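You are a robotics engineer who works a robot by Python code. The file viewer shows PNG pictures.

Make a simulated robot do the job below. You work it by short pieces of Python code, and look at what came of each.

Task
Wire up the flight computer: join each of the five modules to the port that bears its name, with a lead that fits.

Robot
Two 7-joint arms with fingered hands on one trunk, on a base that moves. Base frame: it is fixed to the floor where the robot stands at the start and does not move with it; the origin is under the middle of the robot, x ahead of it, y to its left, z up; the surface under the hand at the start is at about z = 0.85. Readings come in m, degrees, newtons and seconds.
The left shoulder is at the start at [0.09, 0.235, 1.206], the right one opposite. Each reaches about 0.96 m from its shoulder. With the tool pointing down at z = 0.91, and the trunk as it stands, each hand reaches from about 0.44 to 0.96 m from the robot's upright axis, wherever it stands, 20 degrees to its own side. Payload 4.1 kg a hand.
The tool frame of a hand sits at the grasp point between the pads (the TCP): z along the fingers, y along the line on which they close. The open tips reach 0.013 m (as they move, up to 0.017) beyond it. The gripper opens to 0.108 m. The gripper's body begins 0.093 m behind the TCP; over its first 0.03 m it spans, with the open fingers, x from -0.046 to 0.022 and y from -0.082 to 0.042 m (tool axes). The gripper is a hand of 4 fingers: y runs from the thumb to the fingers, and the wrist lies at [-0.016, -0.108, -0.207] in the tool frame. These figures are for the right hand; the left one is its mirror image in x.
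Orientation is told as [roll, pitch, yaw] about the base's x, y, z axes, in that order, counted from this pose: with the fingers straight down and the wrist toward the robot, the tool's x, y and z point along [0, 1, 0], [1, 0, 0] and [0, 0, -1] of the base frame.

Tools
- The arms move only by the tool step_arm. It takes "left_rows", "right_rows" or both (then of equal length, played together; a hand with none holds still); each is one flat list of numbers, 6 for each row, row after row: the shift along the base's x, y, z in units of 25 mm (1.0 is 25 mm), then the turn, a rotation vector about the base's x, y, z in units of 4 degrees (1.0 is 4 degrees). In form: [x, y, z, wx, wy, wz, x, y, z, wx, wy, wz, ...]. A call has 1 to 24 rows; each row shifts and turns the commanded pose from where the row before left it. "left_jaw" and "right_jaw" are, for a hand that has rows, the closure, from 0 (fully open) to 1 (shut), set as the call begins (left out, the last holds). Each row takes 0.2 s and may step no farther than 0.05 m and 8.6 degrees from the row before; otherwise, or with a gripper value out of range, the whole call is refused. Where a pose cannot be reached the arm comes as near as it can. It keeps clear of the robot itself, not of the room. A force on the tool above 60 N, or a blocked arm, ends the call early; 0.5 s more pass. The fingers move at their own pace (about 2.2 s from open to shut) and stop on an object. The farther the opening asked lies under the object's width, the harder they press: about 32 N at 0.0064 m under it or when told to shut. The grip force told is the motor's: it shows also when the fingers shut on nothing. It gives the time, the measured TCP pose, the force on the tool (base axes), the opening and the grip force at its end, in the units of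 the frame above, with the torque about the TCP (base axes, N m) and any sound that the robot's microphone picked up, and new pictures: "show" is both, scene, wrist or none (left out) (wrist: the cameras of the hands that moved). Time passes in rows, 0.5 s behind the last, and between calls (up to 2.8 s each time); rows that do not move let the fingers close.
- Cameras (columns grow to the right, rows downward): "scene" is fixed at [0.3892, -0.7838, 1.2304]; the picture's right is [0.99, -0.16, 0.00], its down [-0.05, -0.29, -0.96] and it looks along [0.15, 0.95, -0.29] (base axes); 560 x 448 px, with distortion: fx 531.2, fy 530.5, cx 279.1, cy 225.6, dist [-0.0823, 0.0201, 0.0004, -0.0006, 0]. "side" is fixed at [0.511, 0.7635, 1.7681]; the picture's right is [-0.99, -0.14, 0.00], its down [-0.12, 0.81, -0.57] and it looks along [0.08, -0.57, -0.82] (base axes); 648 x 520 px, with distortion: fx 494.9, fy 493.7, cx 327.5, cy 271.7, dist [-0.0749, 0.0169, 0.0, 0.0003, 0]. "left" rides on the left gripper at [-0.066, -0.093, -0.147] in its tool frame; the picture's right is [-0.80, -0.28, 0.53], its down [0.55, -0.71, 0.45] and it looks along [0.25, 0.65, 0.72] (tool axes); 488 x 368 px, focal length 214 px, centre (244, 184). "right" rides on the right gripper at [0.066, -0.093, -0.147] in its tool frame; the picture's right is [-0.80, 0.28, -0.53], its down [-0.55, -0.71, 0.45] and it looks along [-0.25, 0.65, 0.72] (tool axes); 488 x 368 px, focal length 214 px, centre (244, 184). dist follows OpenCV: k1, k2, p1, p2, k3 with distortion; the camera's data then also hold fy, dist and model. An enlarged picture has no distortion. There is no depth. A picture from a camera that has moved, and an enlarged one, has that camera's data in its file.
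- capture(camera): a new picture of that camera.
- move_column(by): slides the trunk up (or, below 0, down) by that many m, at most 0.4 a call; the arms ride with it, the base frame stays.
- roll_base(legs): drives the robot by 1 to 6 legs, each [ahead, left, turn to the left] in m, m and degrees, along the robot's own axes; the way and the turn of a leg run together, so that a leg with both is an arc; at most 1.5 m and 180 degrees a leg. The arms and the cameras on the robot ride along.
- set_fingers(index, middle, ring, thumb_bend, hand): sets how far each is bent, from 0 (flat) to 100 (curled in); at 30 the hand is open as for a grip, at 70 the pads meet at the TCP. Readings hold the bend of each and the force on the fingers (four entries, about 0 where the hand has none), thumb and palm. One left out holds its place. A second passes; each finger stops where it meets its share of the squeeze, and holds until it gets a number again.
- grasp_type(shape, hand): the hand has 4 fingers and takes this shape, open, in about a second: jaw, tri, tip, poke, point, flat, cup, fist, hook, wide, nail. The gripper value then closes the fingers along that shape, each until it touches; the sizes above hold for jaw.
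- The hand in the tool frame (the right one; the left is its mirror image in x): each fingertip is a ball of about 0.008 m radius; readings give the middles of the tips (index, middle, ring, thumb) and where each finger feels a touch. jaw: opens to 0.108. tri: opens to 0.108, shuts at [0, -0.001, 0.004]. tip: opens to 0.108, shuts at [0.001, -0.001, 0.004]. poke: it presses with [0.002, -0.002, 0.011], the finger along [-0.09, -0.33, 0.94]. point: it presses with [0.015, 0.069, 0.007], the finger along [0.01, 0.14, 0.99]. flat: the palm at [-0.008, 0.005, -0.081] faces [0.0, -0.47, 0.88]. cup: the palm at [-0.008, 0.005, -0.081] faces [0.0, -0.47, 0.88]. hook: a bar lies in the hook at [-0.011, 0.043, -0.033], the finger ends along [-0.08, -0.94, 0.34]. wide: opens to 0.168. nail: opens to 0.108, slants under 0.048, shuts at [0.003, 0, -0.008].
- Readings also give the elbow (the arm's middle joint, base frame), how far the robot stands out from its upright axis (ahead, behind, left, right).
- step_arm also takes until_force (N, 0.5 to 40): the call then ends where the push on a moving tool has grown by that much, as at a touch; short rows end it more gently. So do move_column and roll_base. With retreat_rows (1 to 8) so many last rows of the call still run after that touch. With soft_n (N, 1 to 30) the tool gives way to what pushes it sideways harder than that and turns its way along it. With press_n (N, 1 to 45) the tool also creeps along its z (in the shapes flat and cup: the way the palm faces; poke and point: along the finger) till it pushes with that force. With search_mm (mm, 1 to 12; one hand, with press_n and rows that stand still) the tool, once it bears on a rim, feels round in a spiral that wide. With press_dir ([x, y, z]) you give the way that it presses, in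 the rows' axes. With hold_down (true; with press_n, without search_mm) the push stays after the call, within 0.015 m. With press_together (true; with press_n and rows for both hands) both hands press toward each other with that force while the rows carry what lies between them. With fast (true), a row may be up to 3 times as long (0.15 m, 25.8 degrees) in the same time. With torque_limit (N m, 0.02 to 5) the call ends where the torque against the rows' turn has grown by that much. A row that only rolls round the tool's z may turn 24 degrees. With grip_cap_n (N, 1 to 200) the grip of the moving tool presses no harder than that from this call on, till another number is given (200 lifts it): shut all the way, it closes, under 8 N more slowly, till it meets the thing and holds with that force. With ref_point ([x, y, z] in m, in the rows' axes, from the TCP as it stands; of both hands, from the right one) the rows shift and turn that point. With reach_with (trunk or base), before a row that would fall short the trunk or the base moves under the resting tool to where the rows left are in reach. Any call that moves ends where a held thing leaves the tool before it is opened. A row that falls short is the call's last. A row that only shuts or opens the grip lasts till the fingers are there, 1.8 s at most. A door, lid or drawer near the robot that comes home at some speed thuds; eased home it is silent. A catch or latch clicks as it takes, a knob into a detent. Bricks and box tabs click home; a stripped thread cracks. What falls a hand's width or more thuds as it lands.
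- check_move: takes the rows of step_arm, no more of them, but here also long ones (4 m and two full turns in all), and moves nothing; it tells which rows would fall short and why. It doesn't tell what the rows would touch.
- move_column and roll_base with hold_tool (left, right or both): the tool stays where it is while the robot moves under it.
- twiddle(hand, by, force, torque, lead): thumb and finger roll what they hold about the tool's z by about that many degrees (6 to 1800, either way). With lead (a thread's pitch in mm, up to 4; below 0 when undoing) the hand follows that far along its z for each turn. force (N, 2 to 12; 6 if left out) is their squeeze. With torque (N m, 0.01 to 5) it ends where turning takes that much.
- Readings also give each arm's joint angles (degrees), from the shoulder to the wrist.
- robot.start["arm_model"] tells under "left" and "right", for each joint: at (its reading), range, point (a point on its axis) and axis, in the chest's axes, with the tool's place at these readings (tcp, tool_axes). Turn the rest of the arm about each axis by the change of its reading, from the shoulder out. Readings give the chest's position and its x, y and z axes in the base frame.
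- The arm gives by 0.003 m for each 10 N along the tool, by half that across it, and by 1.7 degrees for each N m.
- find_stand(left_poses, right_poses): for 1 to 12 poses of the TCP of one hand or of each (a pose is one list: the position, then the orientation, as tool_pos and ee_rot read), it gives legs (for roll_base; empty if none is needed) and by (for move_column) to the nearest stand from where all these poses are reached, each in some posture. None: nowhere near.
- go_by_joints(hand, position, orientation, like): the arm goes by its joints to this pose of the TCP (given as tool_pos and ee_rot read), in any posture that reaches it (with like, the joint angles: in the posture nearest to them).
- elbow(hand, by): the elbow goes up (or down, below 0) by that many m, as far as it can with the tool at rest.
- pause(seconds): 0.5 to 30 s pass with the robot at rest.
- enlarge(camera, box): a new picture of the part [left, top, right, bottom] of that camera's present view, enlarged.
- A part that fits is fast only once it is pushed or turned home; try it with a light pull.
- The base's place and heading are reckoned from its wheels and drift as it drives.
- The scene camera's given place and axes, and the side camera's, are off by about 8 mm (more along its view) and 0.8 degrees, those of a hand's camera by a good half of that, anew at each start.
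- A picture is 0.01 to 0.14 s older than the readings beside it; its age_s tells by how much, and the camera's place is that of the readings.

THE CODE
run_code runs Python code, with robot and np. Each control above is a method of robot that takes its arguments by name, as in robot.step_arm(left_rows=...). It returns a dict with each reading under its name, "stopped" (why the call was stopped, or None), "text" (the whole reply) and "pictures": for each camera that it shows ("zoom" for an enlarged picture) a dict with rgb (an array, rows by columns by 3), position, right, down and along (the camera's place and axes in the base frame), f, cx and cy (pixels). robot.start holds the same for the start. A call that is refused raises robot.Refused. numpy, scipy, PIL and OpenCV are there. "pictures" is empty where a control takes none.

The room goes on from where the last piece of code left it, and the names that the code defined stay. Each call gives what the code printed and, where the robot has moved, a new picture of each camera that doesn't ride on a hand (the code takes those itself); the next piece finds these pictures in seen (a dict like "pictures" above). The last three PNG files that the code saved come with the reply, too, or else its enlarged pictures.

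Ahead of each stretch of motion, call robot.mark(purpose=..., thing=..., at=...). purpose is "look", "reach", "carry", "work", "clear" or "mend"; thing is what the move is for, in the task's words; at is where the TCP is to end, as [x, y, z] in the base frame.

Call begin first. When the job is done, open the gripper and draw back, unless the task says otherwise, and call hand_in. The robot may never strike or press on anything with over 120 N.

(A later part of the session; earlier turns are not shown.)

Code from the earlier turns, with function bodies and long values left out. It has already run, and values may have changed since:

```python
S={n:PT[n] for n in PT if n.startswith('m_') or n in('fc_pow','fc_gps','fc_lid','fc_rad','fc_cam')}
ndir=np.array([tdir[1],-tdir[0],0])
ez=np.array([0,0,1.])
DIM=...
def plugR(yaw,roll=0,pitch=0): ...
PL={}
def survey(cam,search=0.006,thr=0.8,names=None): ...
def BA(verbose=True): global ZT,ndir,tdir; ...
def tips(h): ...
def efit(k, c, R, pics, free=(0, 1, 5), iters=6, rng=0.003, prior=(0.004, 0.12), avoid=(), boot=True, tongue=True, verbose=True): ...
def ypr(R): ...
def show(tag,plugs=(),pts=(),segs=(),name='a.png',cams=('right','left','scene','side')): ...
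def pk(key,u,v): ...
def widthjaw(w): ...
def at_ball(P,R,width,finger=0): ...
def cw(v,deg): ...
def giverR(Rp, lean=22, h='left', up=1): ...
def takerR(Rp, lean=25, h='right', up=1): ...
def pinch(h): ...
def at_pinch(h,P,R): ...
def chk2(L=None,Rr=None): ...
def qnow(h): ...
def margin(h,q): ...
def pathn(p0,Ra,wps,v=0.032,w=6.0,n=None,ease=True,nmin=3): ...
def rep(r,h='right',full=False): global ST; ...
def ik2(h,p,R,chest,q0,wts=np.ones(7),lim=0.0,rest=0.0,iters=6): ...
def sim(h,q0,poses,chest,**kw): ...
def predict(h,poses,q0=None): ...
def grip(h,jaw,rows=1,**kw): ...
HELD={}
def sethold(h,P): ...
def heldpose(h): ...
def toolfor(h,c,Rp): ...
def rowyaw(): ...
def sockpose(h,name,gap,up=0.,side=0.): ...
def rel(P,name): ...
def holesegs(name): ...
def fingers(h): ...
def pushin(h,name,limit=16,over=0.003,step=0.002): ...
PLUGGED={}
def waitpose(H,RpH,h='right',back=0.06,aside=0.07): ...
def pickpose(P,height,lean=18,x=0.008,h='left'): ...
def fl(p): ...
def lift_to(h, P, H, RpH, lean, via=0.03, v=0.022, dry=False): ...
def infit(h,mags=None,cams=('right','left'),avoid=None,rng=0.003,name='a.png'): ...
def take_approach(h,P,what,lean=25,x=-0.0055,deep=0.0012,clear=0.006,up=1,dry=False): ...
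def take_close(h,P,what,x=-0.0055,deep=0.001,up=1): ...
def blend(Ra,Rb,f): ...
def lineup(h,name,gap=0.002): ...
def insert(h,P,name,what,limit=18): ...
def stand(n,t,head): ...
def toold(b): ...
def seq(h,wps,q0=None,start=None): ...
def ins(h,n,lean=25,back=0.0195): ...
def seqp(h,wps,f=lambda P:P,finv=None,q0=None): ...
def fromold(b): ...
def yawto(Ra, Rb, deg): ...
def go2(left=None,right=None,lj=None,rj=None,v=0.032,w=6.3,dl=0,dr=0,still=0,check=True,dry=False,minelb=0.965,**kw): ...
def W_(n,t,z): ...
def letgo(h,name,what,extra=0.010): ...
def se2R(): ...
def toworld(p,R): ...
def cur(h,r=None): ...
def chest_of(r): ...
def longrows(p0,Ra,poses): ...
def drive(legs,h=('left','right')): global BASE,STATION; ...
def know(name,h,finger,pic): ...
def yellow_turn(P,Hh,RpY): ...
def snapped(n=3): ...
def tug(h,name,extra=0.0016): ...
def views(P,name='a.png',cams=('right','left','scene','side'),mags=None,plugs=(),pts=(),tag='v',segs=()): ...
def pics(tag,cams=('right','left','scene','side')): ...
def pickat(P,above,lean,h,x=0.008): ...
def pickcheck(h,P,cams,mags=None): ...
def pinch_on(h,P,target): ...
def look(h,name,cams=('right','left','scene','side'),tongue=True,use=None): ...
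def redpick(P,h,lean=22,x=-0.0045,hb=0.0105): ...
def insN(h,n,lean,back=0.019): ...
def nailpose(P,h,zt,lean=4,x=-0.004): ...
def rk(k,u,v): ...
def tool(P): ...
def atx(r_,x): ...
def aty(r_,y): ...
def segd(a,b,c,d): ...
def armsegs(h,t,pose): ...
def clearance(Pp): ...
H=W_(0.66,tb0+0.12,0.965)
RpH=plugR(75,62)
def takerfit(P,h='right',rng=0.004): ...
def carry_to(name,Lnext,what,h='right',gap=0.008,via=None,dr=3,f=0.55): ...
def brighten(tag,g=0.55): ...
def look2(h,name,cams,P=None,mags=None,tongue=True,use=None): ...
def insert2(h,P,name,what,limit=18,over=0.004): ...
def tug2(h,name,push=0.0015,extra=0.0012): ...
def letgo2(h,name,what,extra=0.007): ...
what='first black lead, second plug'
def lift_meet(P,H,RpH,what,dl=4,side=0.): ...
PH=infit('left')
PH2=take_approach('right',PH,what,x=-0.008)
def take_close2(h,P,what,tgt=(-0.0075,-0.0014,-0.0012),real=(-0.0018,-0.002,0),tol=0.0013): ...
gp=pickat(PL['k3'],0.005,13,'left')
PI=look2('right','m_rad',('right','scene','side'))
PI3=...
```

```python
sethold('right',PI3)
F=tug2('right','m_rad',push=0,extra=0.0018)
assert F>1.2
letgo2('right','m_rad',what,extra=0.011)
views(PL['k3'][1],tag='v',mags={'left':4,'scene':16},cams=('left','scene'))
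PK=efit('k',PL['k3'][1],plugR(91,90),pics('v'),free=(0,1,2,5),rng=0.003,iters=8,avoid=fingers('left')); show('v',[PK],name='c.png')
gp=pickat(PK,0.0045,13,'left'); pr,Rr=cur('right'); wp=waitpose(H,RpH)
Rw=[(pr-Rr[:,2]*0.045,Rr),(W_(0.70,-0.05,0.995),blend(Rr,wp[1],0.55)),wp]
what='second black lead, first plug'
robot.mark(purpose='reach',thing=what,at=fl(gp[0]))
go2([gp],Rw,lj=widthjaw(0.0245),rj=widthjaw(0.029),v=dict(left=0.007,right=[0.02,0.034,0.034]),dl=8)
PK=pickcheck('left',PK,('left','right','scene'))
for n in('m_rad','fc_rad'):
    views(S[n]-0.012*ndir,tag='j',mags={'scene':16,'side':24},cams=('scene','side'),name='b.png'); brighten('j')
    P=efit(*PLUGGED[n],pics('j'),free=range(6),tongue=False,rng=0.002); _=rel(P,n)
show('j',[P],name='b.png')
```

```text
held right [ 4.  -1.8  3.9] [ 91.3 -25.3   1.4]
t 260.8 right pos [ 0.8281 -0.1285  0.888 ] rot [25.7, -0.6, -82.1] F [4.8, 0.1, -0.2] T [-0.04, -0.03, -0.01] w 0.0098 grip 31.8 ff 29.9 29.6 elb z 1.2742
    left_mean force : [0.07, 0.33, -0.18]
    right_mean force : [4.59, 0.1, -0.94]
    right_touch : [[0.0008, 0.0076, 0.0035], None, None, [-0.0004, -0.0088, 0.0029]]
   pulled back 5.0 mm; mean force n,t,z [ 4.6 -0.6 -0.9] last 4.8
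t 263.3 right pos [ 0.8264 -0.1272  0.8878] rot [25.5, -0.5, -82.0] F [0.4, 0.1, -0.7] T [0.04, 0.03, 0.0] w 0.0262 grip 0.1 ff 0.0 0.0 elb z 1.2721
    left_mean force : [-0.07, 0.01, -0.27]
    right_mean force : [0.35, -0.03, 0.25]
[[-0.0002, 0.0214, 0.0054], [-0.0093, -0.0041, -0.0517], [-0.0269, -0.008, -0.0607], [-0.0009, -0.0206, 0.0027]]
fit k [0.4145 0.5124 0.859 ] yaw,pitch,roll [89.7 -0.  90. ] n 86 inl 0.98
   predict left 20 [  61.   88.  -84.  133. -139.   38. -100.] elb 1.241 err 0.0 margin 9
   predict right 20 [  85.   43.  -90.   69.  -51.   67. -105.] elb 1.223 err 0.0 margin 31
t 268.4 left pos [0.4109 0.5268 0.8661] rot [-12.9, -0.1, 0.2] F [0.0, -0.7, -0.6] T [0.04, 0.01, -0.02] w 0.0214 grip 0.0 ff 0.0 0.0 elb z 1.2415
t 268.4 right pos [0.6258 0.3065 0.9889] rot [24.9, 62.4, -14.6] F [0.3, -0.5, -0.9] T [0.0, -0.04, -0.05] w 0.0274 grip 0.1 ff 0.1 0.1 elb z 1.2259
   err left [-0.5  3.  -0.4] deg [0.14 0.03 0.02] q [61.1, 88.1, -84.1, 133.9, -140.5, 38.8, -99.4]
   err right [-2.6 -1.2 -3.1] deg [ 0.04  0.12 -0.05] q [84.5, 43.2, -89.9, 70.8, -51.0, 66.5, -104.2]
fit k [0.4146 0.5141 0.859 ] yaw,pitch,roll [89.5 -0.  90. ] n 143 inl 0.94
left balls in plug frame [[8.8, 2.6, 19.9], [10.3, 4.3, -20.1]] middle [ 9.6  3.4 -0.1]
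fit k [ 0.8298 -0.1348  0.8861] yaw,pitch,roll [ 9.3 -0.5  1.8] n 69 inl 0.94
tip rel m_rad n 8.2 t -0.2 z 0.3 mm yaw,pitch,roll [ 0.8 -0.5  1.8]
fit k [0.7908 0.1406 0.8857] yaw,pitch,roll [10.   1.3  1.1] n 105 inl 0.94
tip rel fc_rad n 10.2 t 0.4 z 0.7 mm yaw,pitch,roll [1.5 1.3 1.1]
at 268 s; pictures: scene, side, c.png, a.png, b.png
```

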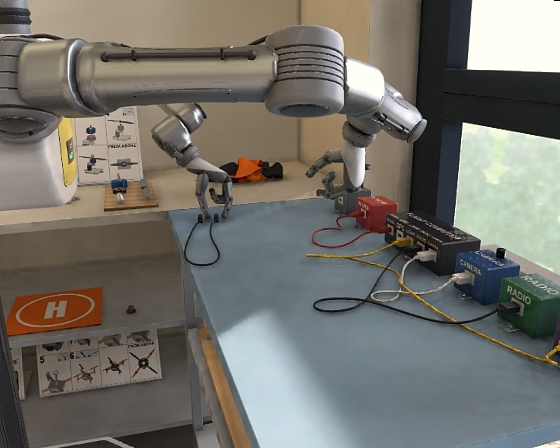

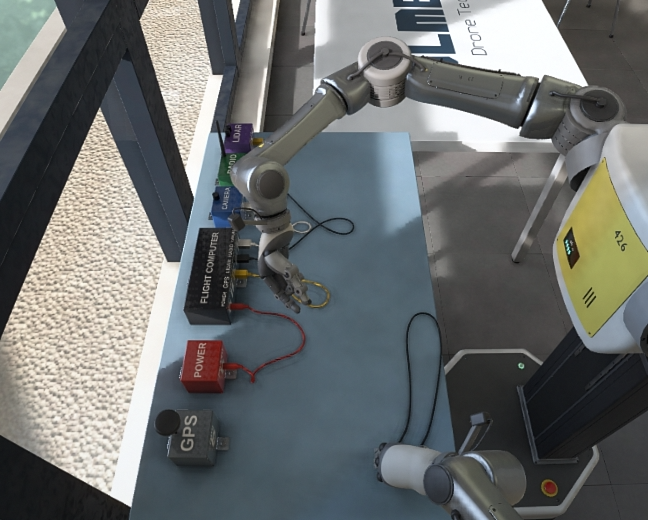

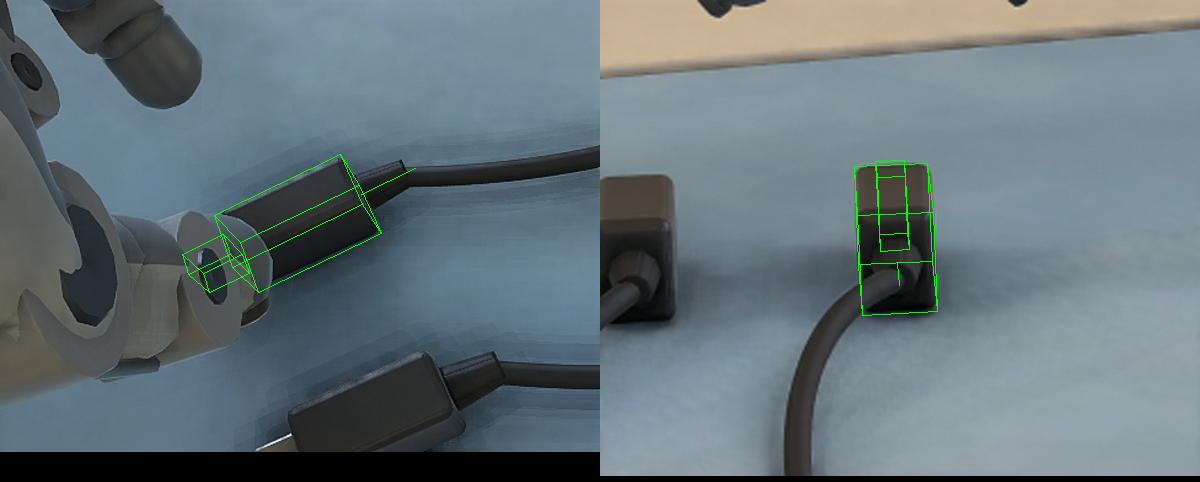

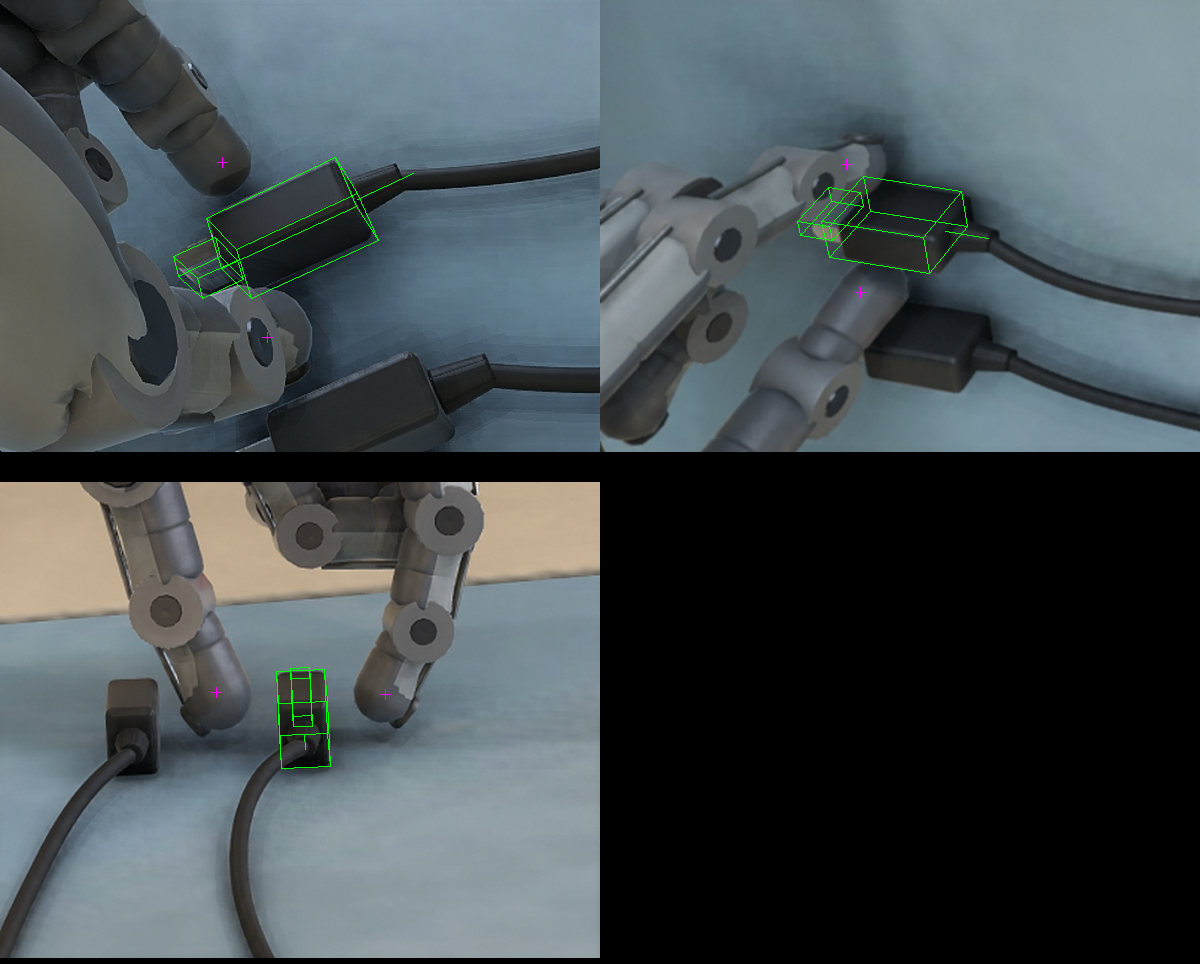

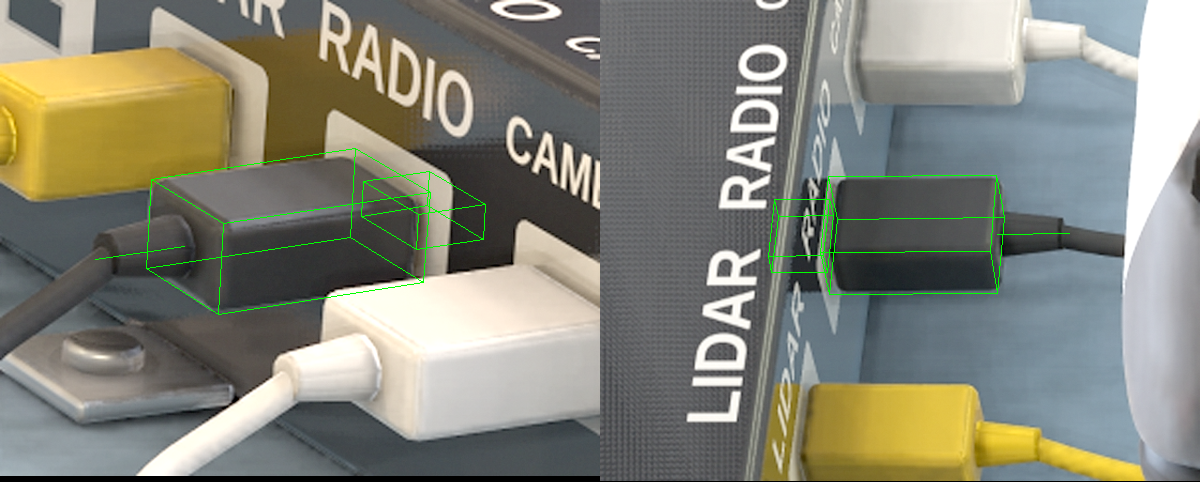

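```python
DIM['k']['L']=0.027
pinch_on('left',PK,[0.0088,0.0038,0.0])
robot.mark(purpose='carry',thing=what+', to the right hand',at=fl(H))
lift_to('left',PK,H,RpH,13)
PH=infit('left',name='b.png')
b=(tips('left')[[0,3]].mean(0)-PH[1])@PH[2]; assert 0.004<b[0]<0.012 and abs(ypr(PH[2])[2]-62)<6
PH2=take_approach('right',PH,what,x=-0.0075)
```

```text
t 269.7 left pos [0.4108 0.5267 0.866 ] rot [-12.9, -0.1, 0.2] F [0.4, -0.3, 1.1] T [0.03, -0.01, 0.02] w 0.0048 grip 32.1 ff 30.4 30.5 elb z 1.2415
    left_mean force : [0.0, 0.24, 0.23]
    left_touch : [[-0.0012, 0.0069, 0.0031], None, None, [-0.0006, -0.0051, 0.0031]]
    right_mean force : [-0.36, 0.13, -0.22]
held left [-7.7  0.   9.9] [89.8 12.9 90. ]
   predict left 14 [  67.   71.  -73.  119. -153.   30. -100.] elb 1.212 err 0.0 margin 8
t 273.0 left pos [0.6022 0.4267 0.9715] rot [-13.3, -28.1, -14.1] F [-0.4, 0.6, -0.3] T [-0.04, -0.02, 0.04] w 0.0046 grip 31.8 ff 29.6 29.8 elb z 1.199
    left_touch : [[-0.0007, 0.0072, 0.0049], None, None, [-0.0009, -0.0053, 0.004]]
   err left [ 1.2 -2.6 -0.1] deg [-0.18  0.01 -0.26] q [63.8, 71.1, -68.2, 120.0, -150.8, 30.6, -104.2]
fit k [0.6053 0.4073 0.9673] yaw,pitch,roll [73.5  1.3 62.8] n 53 inl 0.98
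left balls in plug frame [[10.4, 1.8, 10.5], [10.0, 2.7, -11.0]]
held left [-10.3  -0.    7.8] [87.9 13.6 91.2]
   predict right 8 [ 85.  31. -91.  65. -51.  61. -98.] elb 1.203 err 0.0 margin 49
t 275.1 right pos [0.6037 0.4048 0.9709] rot [27.3, 63.0, -13.8] F [0.5, -0.6, 0.5] T [-0.01, -0.01, 0.01] w 0.0274 grip 0.1 ff 0.0 0.0 elb z 1.2068
    left_touch : [[-0.0011, 0.0074, 0.004], None, None, [-0.0005, -0.0047, 0.003]]
   err right [-0.6 -0.4  1.8] deg [-0.19 -0.02  0.06] q [86.0, 32.0, -90.6, 66.2, -51.2, 61.3, -97.7]
fit k [0.6048 0.4082 0.9678] yaw,pitch,roll [73.5  1.1 62.8] n 40 inl 0.90
right balls in plug frame [[-8.2, -21.0, -1.2], [-9.9, 23.4, 0.5]] middle [-9.1  1.2 -0.3]
at 275 s; pictures: scene, side, b.png, a.png
```

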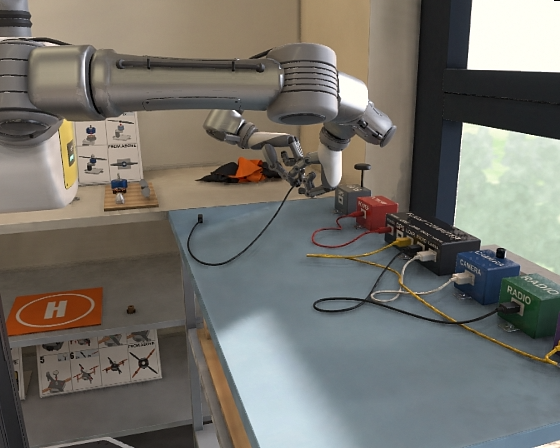

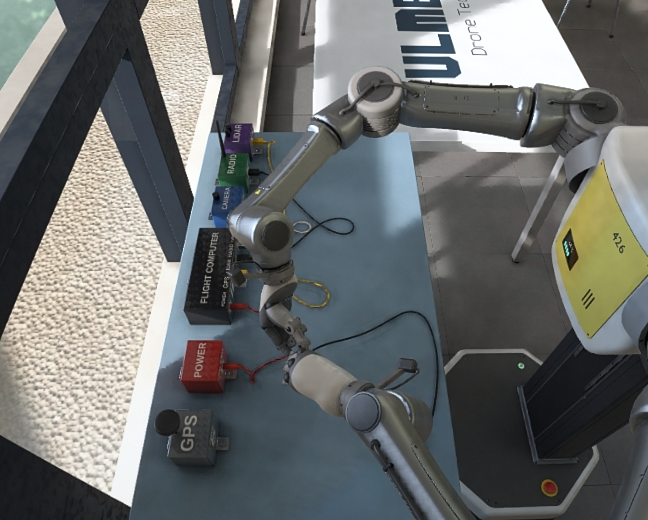

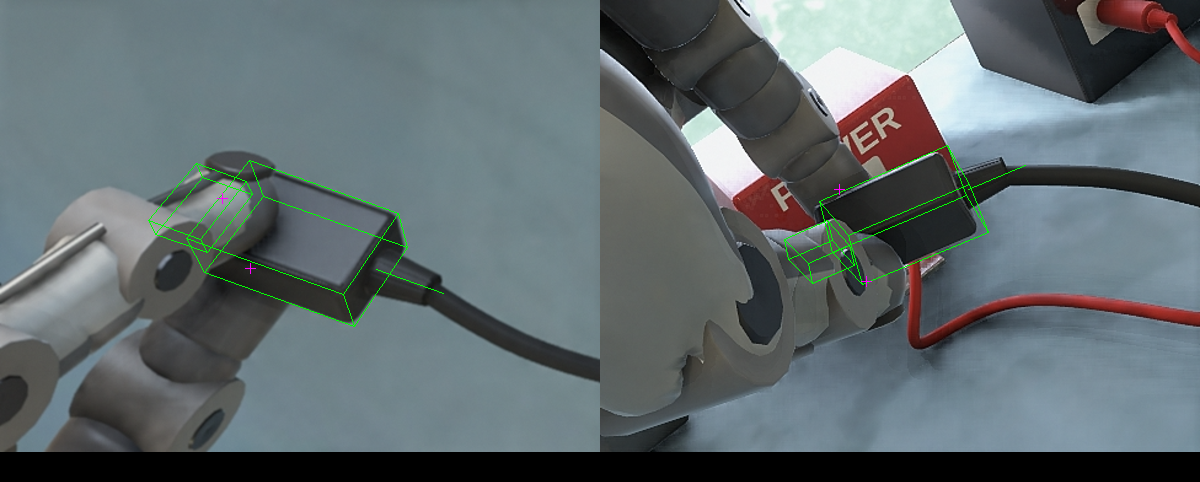

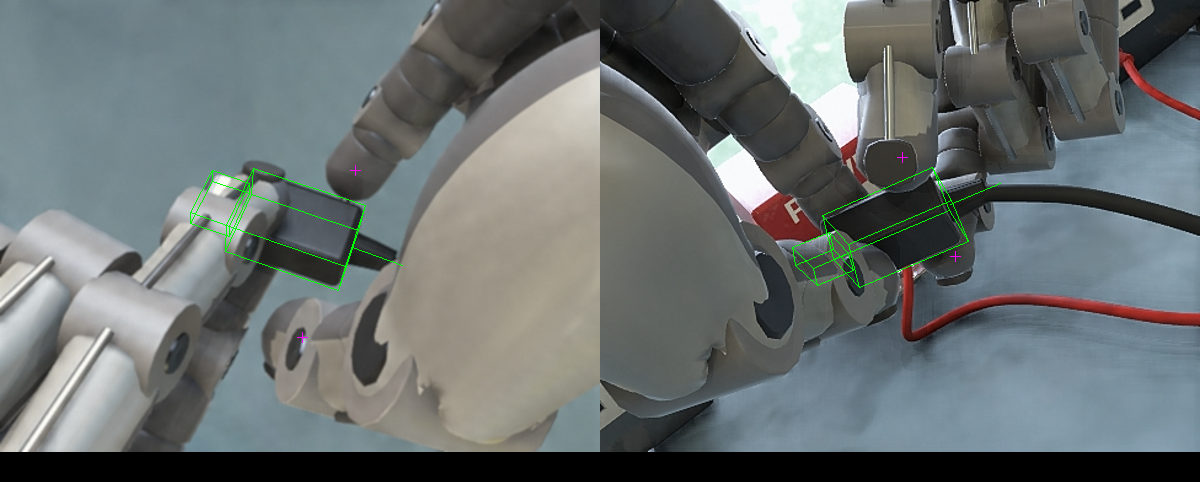

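```python
take_close2('right',PH2,what,tgt=(-0.0069,-0.0006,-0.001),real=(-0.001,-0.001,0))
gp=pickat(('k',PL['k4'][1],plugR(91,90)),0.005,13,'left')
r=carry_to('fc_gps',[(gp[0]+0.04*ez,gp[1])],what+", to the flight computer's GPS port")
survey('right'); BA(1)
PI=look2('right','fc_gps',('right','scene','side'))
```

```text
t 276.8 right pos [0.604  0.4077 0.9675] rot [27.3, 62.8, -14.0] F [-0.1, 0.0, -0.1] T [-0.01, -0.04, -0.02] w 0.008 grip 31.6 ff 29.1 28.2 elb z 1.2036
    left_mean force : [0.12, 0.46, 0.54]
    left_touch : [[-0.0008, 0.0077, 0.0034], None, None, [-0.001, -0.0052, 0.0024]]
    right_mean force : [-0.12, -0.38, -0.14]
    right_touch : [[0.0005, 0.0101, 0.0052], None, None, [-0.0002, -0.0083, 0.0027]]
held right [ 4.6 -2.1  5.9] [ 90.  -24.9   0.3]
t 278.3 left pos [0.6026 0.4281 0.9709] rot [-13.4, -28.1, -14.1] F [-0.2, 0.1, -0.2] T [-0.01, -0.02, -0.04] w 0.0244 grip 0.0 ff 0.0 0.0 elb z 1.1981
    left_mean force : [0.23, 0.13, 0.5]
    right_mean force : [-0.08, -0.29, 0.06]
    right_touch : [[0.0013, 0.0085, 0.0042], None, None, [0.0001, -0.0071, 0.0032]]
   predict left 23 [  61.   96.  -79.  142. -135.   41. -100.] elb 1.204 err 0.0 margin 2
   predict right 23 [ 105.   16. -129.   63.  -87.   73.  -16.] elb 1.202 err 0.0 margin 18
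   arm gap mm [-15, -3, 8, 22, 43, 67, 92, 120, 150, 182, 217, 255, 289, 292, 284, 274, 263, 249, 252, 256, 259, 261, 262]
   predict left 23 [  61.   96.  -79.  142. -135.   41. -100.] elb 1.204 err 0.0 margin 2
   predict right 23 [ 105.   16. -129.   63.  -87.   73.  -16.] elb 1.202 err 0.0 margin 18
t 283.4 left pos [0.3695 0.528  0.9083] rot [-12.7, 0.2, 1.4] F [0.5, 0.3, -0.7] T [0.0, 0.02, -0.04] w 0.0244 grip 0.0 ff 0.1 0.1 elb z 1.2713
t 283.4 right pos [0.7553 0.2272 0.8909] rot [25.0, 0.1, -80.9] F [-0.6, 0.1, 1.0] T [0.02, 0.04, 0.06] w 0.008 grip 31.9 ff 29.1 29.1 elb z 1.2908
    right_touch : [[0.0014, 0.0089, 0.0034], None, None, [0.0001, -0.008, 0.0029]]
   err left [-2.4 -0.2 -0.1] deg [ 0.2   0.18 -0.12] q [60.6, 96.3, -79.2, 142.7, -135.5, 41.5, -100.0]
   err right [0.4 0.2 1.7] deg [ 0.03 -0.04  0.1 ] q [104.9, 17.2, -127.1, 63.6, -88.1, 73.2, -15.6]
right survey fc_gps:0.86 t_cam:0.84 t_rad:0.80 t_f1:0.95 t_f2:0.94 t_p1:0.98 t_p3:0.93 t_p5:0.92
BA ZS [0.8533 0.8855 0.9154] sdz 0.0003 rms 0.38 row 8.48 fc_lid [0.7974 0.1842 0.8855]
fit k [0.7627 0.221  0.8866] yaw,pitch,roll [ 8.4 -0.7  0.4] n 86 inl 0.90
tip rel fc_gps n -6.3 t -0.4 z 0.8 mm yaw,pitch,roll [-0.  -0.7  0.4]
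at 283 s; pictures: scene, side, b.png, a.png
```

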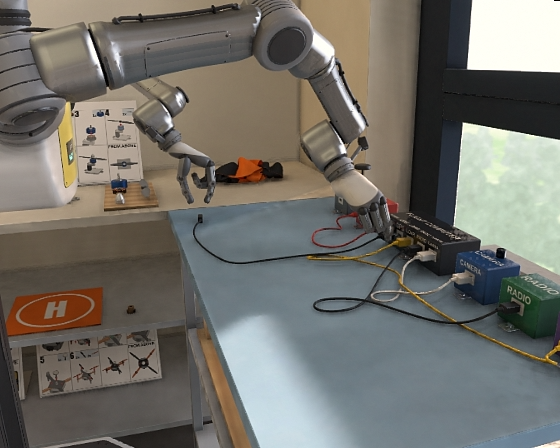

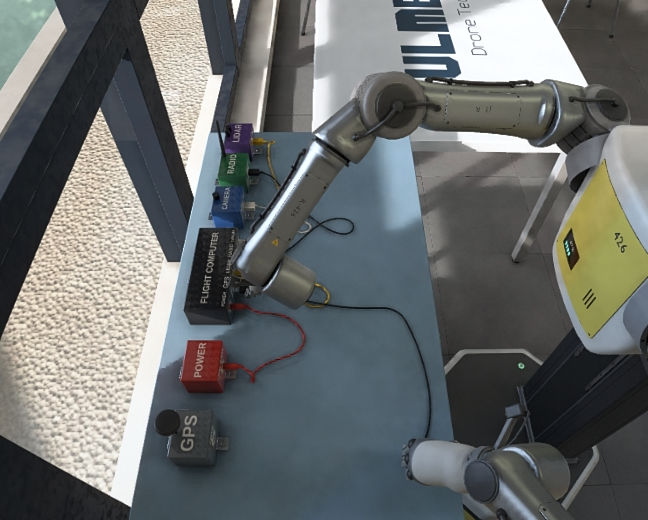

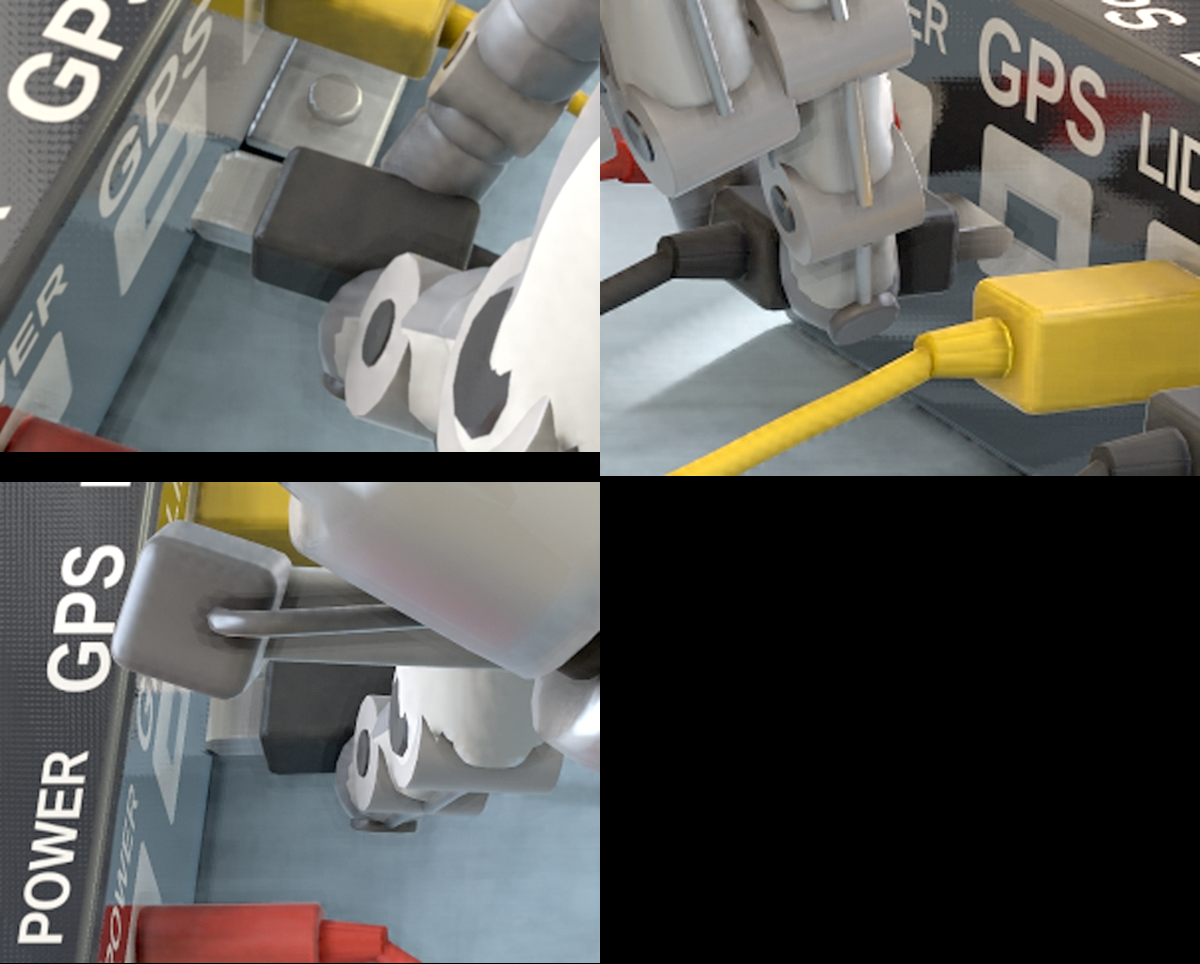

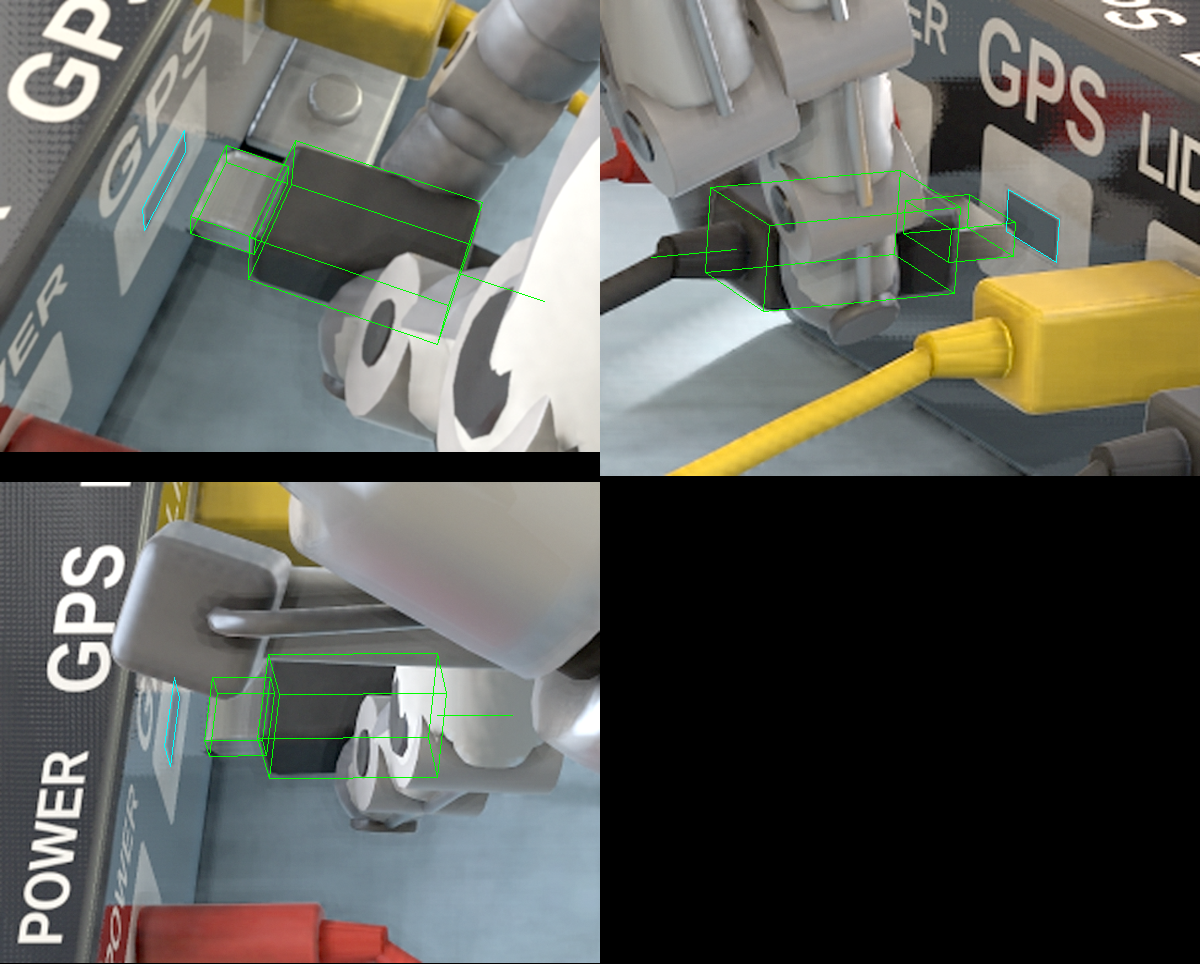

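```python
r=insert2('right',PI,'fc_gps',what+", in the flight computer's GPS port",limit=21,over=0.0095)
PI3=look2('right','fc_gps',('right','scene','side'),P=('k',S['fc_gps']-0.014*ndir,plugR(rowyaw())),tongue=False)
```

```text
held right [ 5.6 -1.5  7. ] [ 89.9 -25.6   0.6]
tip rel fc_gps n -6.3 t -0.4 z 0.8 mm yaw,pitch,roll [-0.  -0.7  0.4]
tip rel fc_gps n -6.3 t -0.4 z 0.8 mm yaw,pitch,roll [-0.  -0.7  0.4]
t 286.7 right pos [0.7707 0.2304 0.8881] rot [25.1, -0.4, -80.9] F [-5.3, -0.9, 0.4] T [-0.03, -0.02, -0.06] w 0.0086 grip 32.0 ff 30.0 29.5 elb z 1.2769
   STOPPED: stopped in row 12 (right hand): the force on the tool changed by as much as was asked; the commanded pose now lies on the row's line, as far along as the tool got
    right_touch : [[0.0016, 0.008, 0.0043], None, None, [-0.0001, -0.0078, 0.0018]]
    heard : snap
   force n,t,z [-5.4 -0.1  0.4]
tip rel fc_gps n 9.6 t 1.0 z -0.5 mm yaw,pitch,roll [-0.  -0.6  0.1]
fit k [0.7776 0.2238 0.8852] yaw,pitch,roll [ 8.1 -0.2  0.4] n 62 inl 0.97
tip rel fc_gps n 8.9 t -0.1 z -0.5 mm yaw,pitch,roll [-0.4 -0.2  0.4]
at 287 s; pictures: scene, side, b.png, a.png
```

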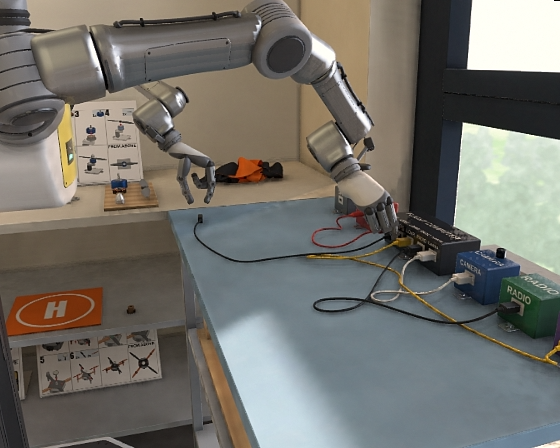

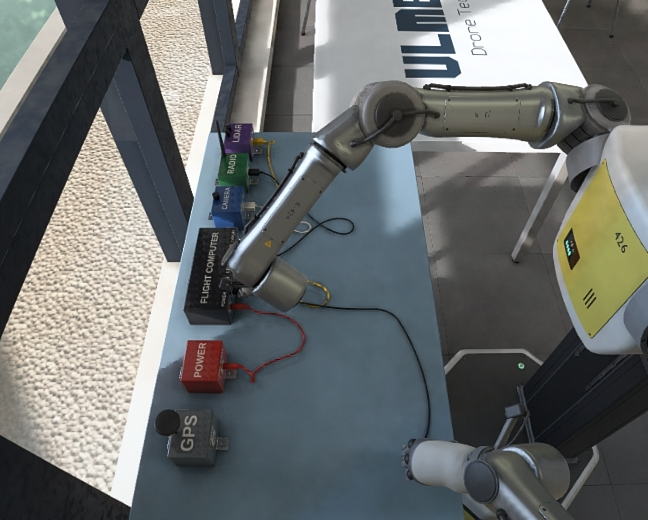

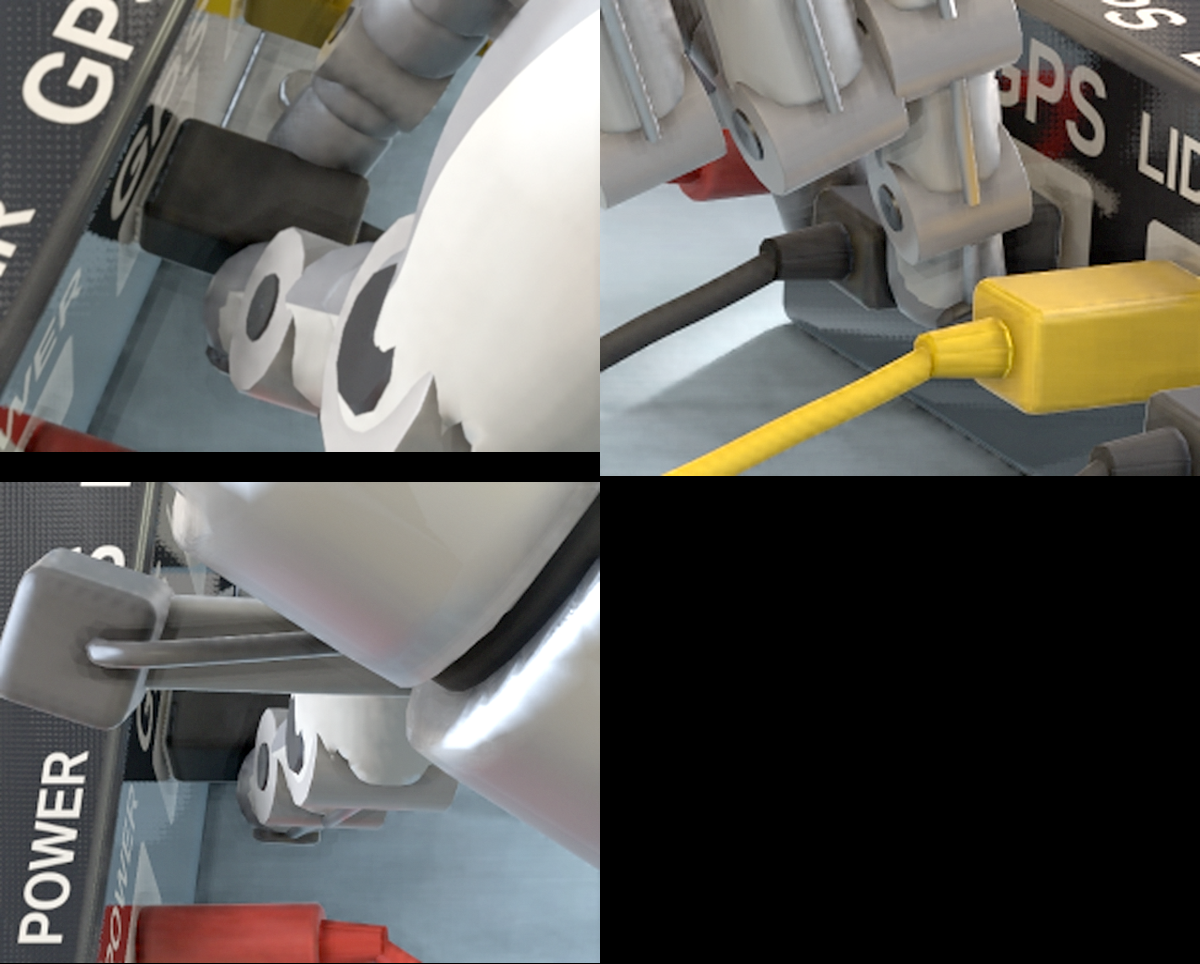

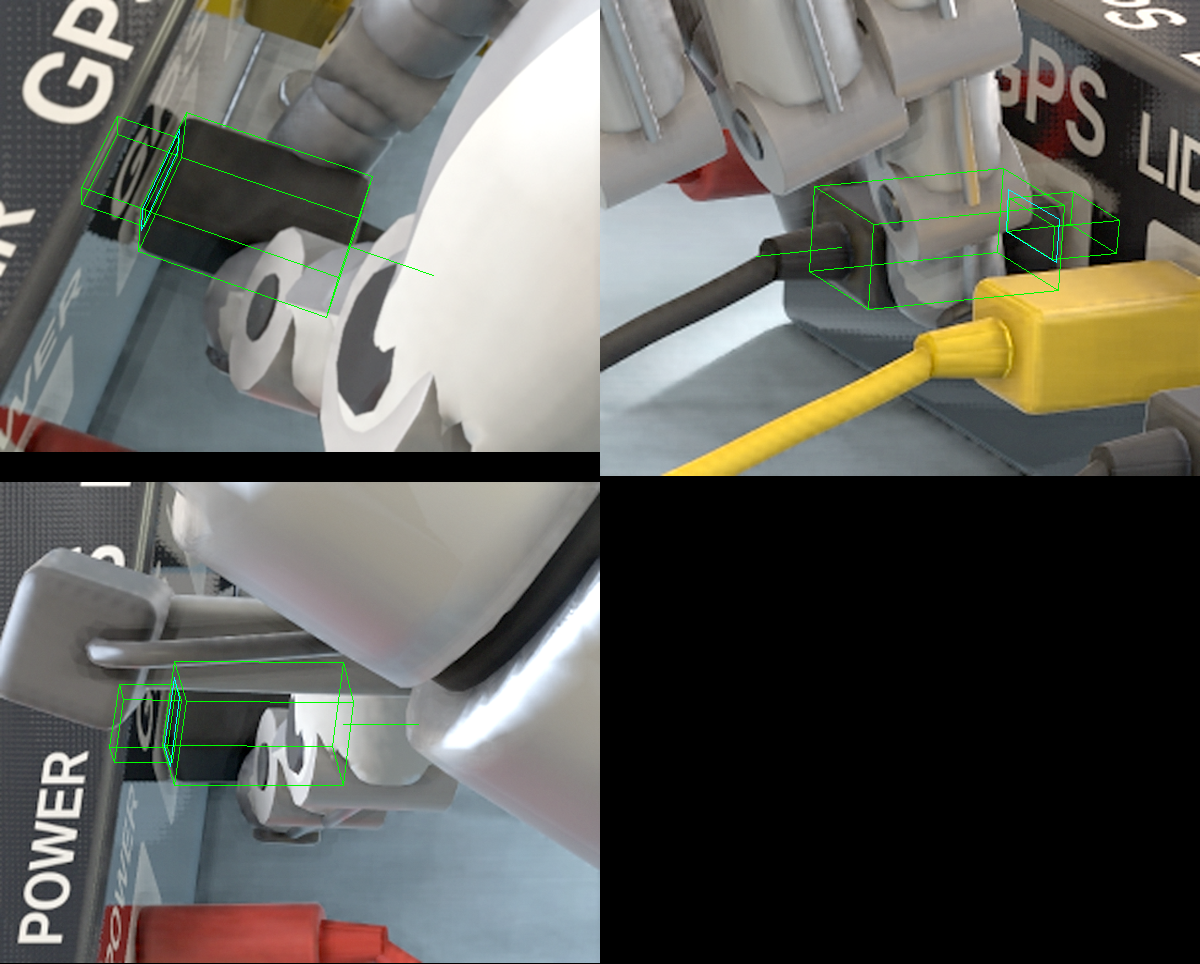

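```python
sethold('right',PI3); HK=HELD['right']
F=tug2('right','fc_gps',push=0,extra=0.0014)
assert F>1.2
letgo2('right','fc_gps',what,extra=0.0065)
views(PL['k4'][1],tag='v',mags={'left':4,'scene':16},cams=('left','scene'))
PK=efit('k',PL['k4'][1],plugR(91,90),pics('v'),free=(0,1,2,5),rng=0.003,iters=8,avoid=fingers('left')); show('v',[PK],name='c.png')
assert np.linalg.norm(PK[1]-PL['k4'][1])<0.004
gp=pickat(PK,0.0045,13,'left'); pr,Rr=cur('right'); wp=waitpose(H,RpH)
Rw=[(pr-Rr[:,2]*0.04,Rr),wp]
what='second black lead, second plug'
robot.mark(purpose='reach',thing=what,at=fl(gp[0]))
go2([gp],Rw,lj=widthjaw(0.0245),v=dict(left=0.007,right=[0.014,0.028]),dl=6)
PK=pickcheck('left',PK,('left','right','scene'))
views(S['fc_gps']-0.012*ndir,tag='j',mags={'scene':12,'side':14},cams=('scene','side'),name='b.png',plugs=[PLUGGED['fc_gps']])
```

```text
held right [ 4.9 -0.6  6.8] [ 89.5 -25.3   0.7]
t 288.2 right pos [0.7702 0.2301 0.8884] rot [25.6, -0.2, -81.0] F [0.6, 2.0, -0.3] T [0.0, -0.01, -0.04] w 0.0086 grip 31.9 ff 28.4 30.1 elb z 1.2789
    left_mean force : [-0.13, 0.3, -0.05]
    right_mean force : [-0.34, 1.49, 0.47]
    right_touch : [[0.0001, 0.0095, 0.0042], None, None, [0.0001, -0.0075, 0.0028]]
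   pulled back 3.4 mm; mean force n,t,z [-0.1  1.5  0.5] last 0.9
Traceback (most recent call last):
  File "code130", line 3, in <module>
    assert F>1.2
           ^^^^^
AssertionError
at 288 s; pictures: scene, side
```

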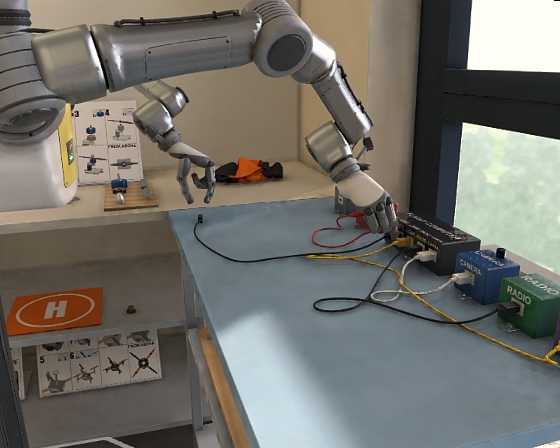

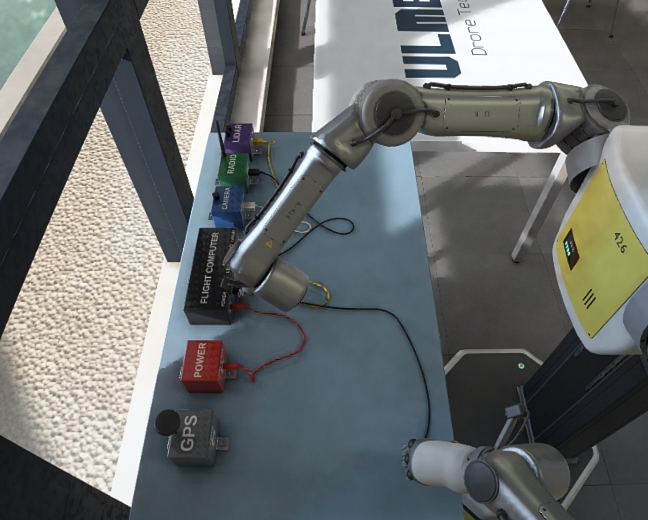

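```python
F=tug2('right','fc_gps',push=0,extra=0.0014)
assert F>1.5
letgo2('right','fc_gps',what,extra=0.0065)
views(PL['k4'][1],tag='v',mags={'left':4,'scene':16},cams=('left','scene'))
PK=efit('k',PL['k4'][1],plugR(91,90),pics('v'),free=(0,1,2,5),rng=0.003,iters=8,avoid=fingers('left')); show('v',[PK],name='c.png')
assert np.linalg.norm(PK[1]-PL['k4'][1])<0.004
gp=pickat(PK,0.0045,13,'left'); pr,Rr=cur('right'); wp=waitpose(H,RpH)
Rw=[(pr-Rr[:,2]*0.04,Rr),wp]
what='second black lead, second plug'
robot.mark(purpose='reach',thing=what,at=fl(gp[0]))
go2([gp],Rw,lj=widthjaw(0.0245),v=dict(left=0.007,right=[0.014,0.028]),dl=6)
PK=pickcheck('left',PK,('left','right','scene'))
views(S['fc_gps']-0.012*ndir,tag='j',mags={'scene':12,'side':14},cams=('scene','side'),name='b.png',plugs=[PLUGGED['fc_gps']])
```

```text
t 289.7 right pos [0.7689 0.2294 0.8903] rot [25.6, -0.3, -81.0] F [3.2, 1.9, -0.6] T [-0.02, 0.01, 0.01] w 0.0086 grip 31.4 ff 28.5 29.8 elb z 1.2819
    left_mean force : [0.05, 0.4, -0.05]
    right_mean force : [3.35, 1.81, 0.06]
    right_touch : [[0.0009, 0.0084, 0.004], None, None, [0.0003, -0.0086, 0.0024]]
   pulled back 1.4 mm; mean force n,t,z [3.6 1.3 0.1] last 3.4
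t 291.0 right pos [0.7688 0.2294 0.8876] rot [25.5, -0.1, -81.0] F [0.1, 0.0, -0.3] T [0.0, -0.01, 0.07] w 0.0213 grip 0.0 ff 0.1 0.0 elb z 1.2831
    left_mean force : [-0.12, 0.02, 0.04]
    right_mean force : [1.39, 0.75, 0.07]
[[0.0, 0.0196, 0.0053], [-0.0099, -0.0046, -0.0564], [-0.0267, -0.0067, -0.0619], [-0.0011, -0.0193, 0.0029]]
fit k [0.3743 0.5129 0.8575] yaw,pitch,roll [89.5 -0.  90. ] n 82 inl 0.98
   predict left 19 [  55.   91.  -80.  139. -143.   40.  -98.] elb 1.24 err 0.0 margin 2
   predict right 19 [  86.   43.  -92.   69.  -49.   66. -106.] elb 1.228 err 0.0 margin 20
t 295.3 left pos [0.3723 0.5277 0.8669] rot [-13.2, -0.1, 0.2] F [0.2, 0.2, 0.2] T [-0.02, -0.01, 0.0] w 0.0244 grip 0.1 ff 0.0 0.0 elb z 1.2463
t 295.3 right pos [0.6285 0.3074 0.9902] rot [25.7, 62.2, -13.7] F [0.1, 0.1, 0.3] T [-0.01, -0.01, 0.04] w 0.0205 grip 0.2 ff 0.0 0.0 elb z 1.2295
   err left [1.4 0.5 1.3] deg [-0.15 -0.05 -0.07] q [54.6, 92.1, -79.8, 139.7, -144.3, 39.5, -97.4]
   err right [ 0.1  1.  -1.5] deg [ 0.31 -0.08  0.12] q [85.7, 43.0, -91.8, 70.4, -49.1, 65.7, -105.4]
fit k [0.3748 0.513  0.8595] yaw,pitch,roll [89.1 -0.  90. ] n 139 inl 0.86
left balls in plug frame [[7.7, 3.8, 21.6], [9.3, 3.6, -18.1]] middle [8.5 3.7 1.7]
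at 295 s; pictures: scene, side, c.png, a.png, b.png
```

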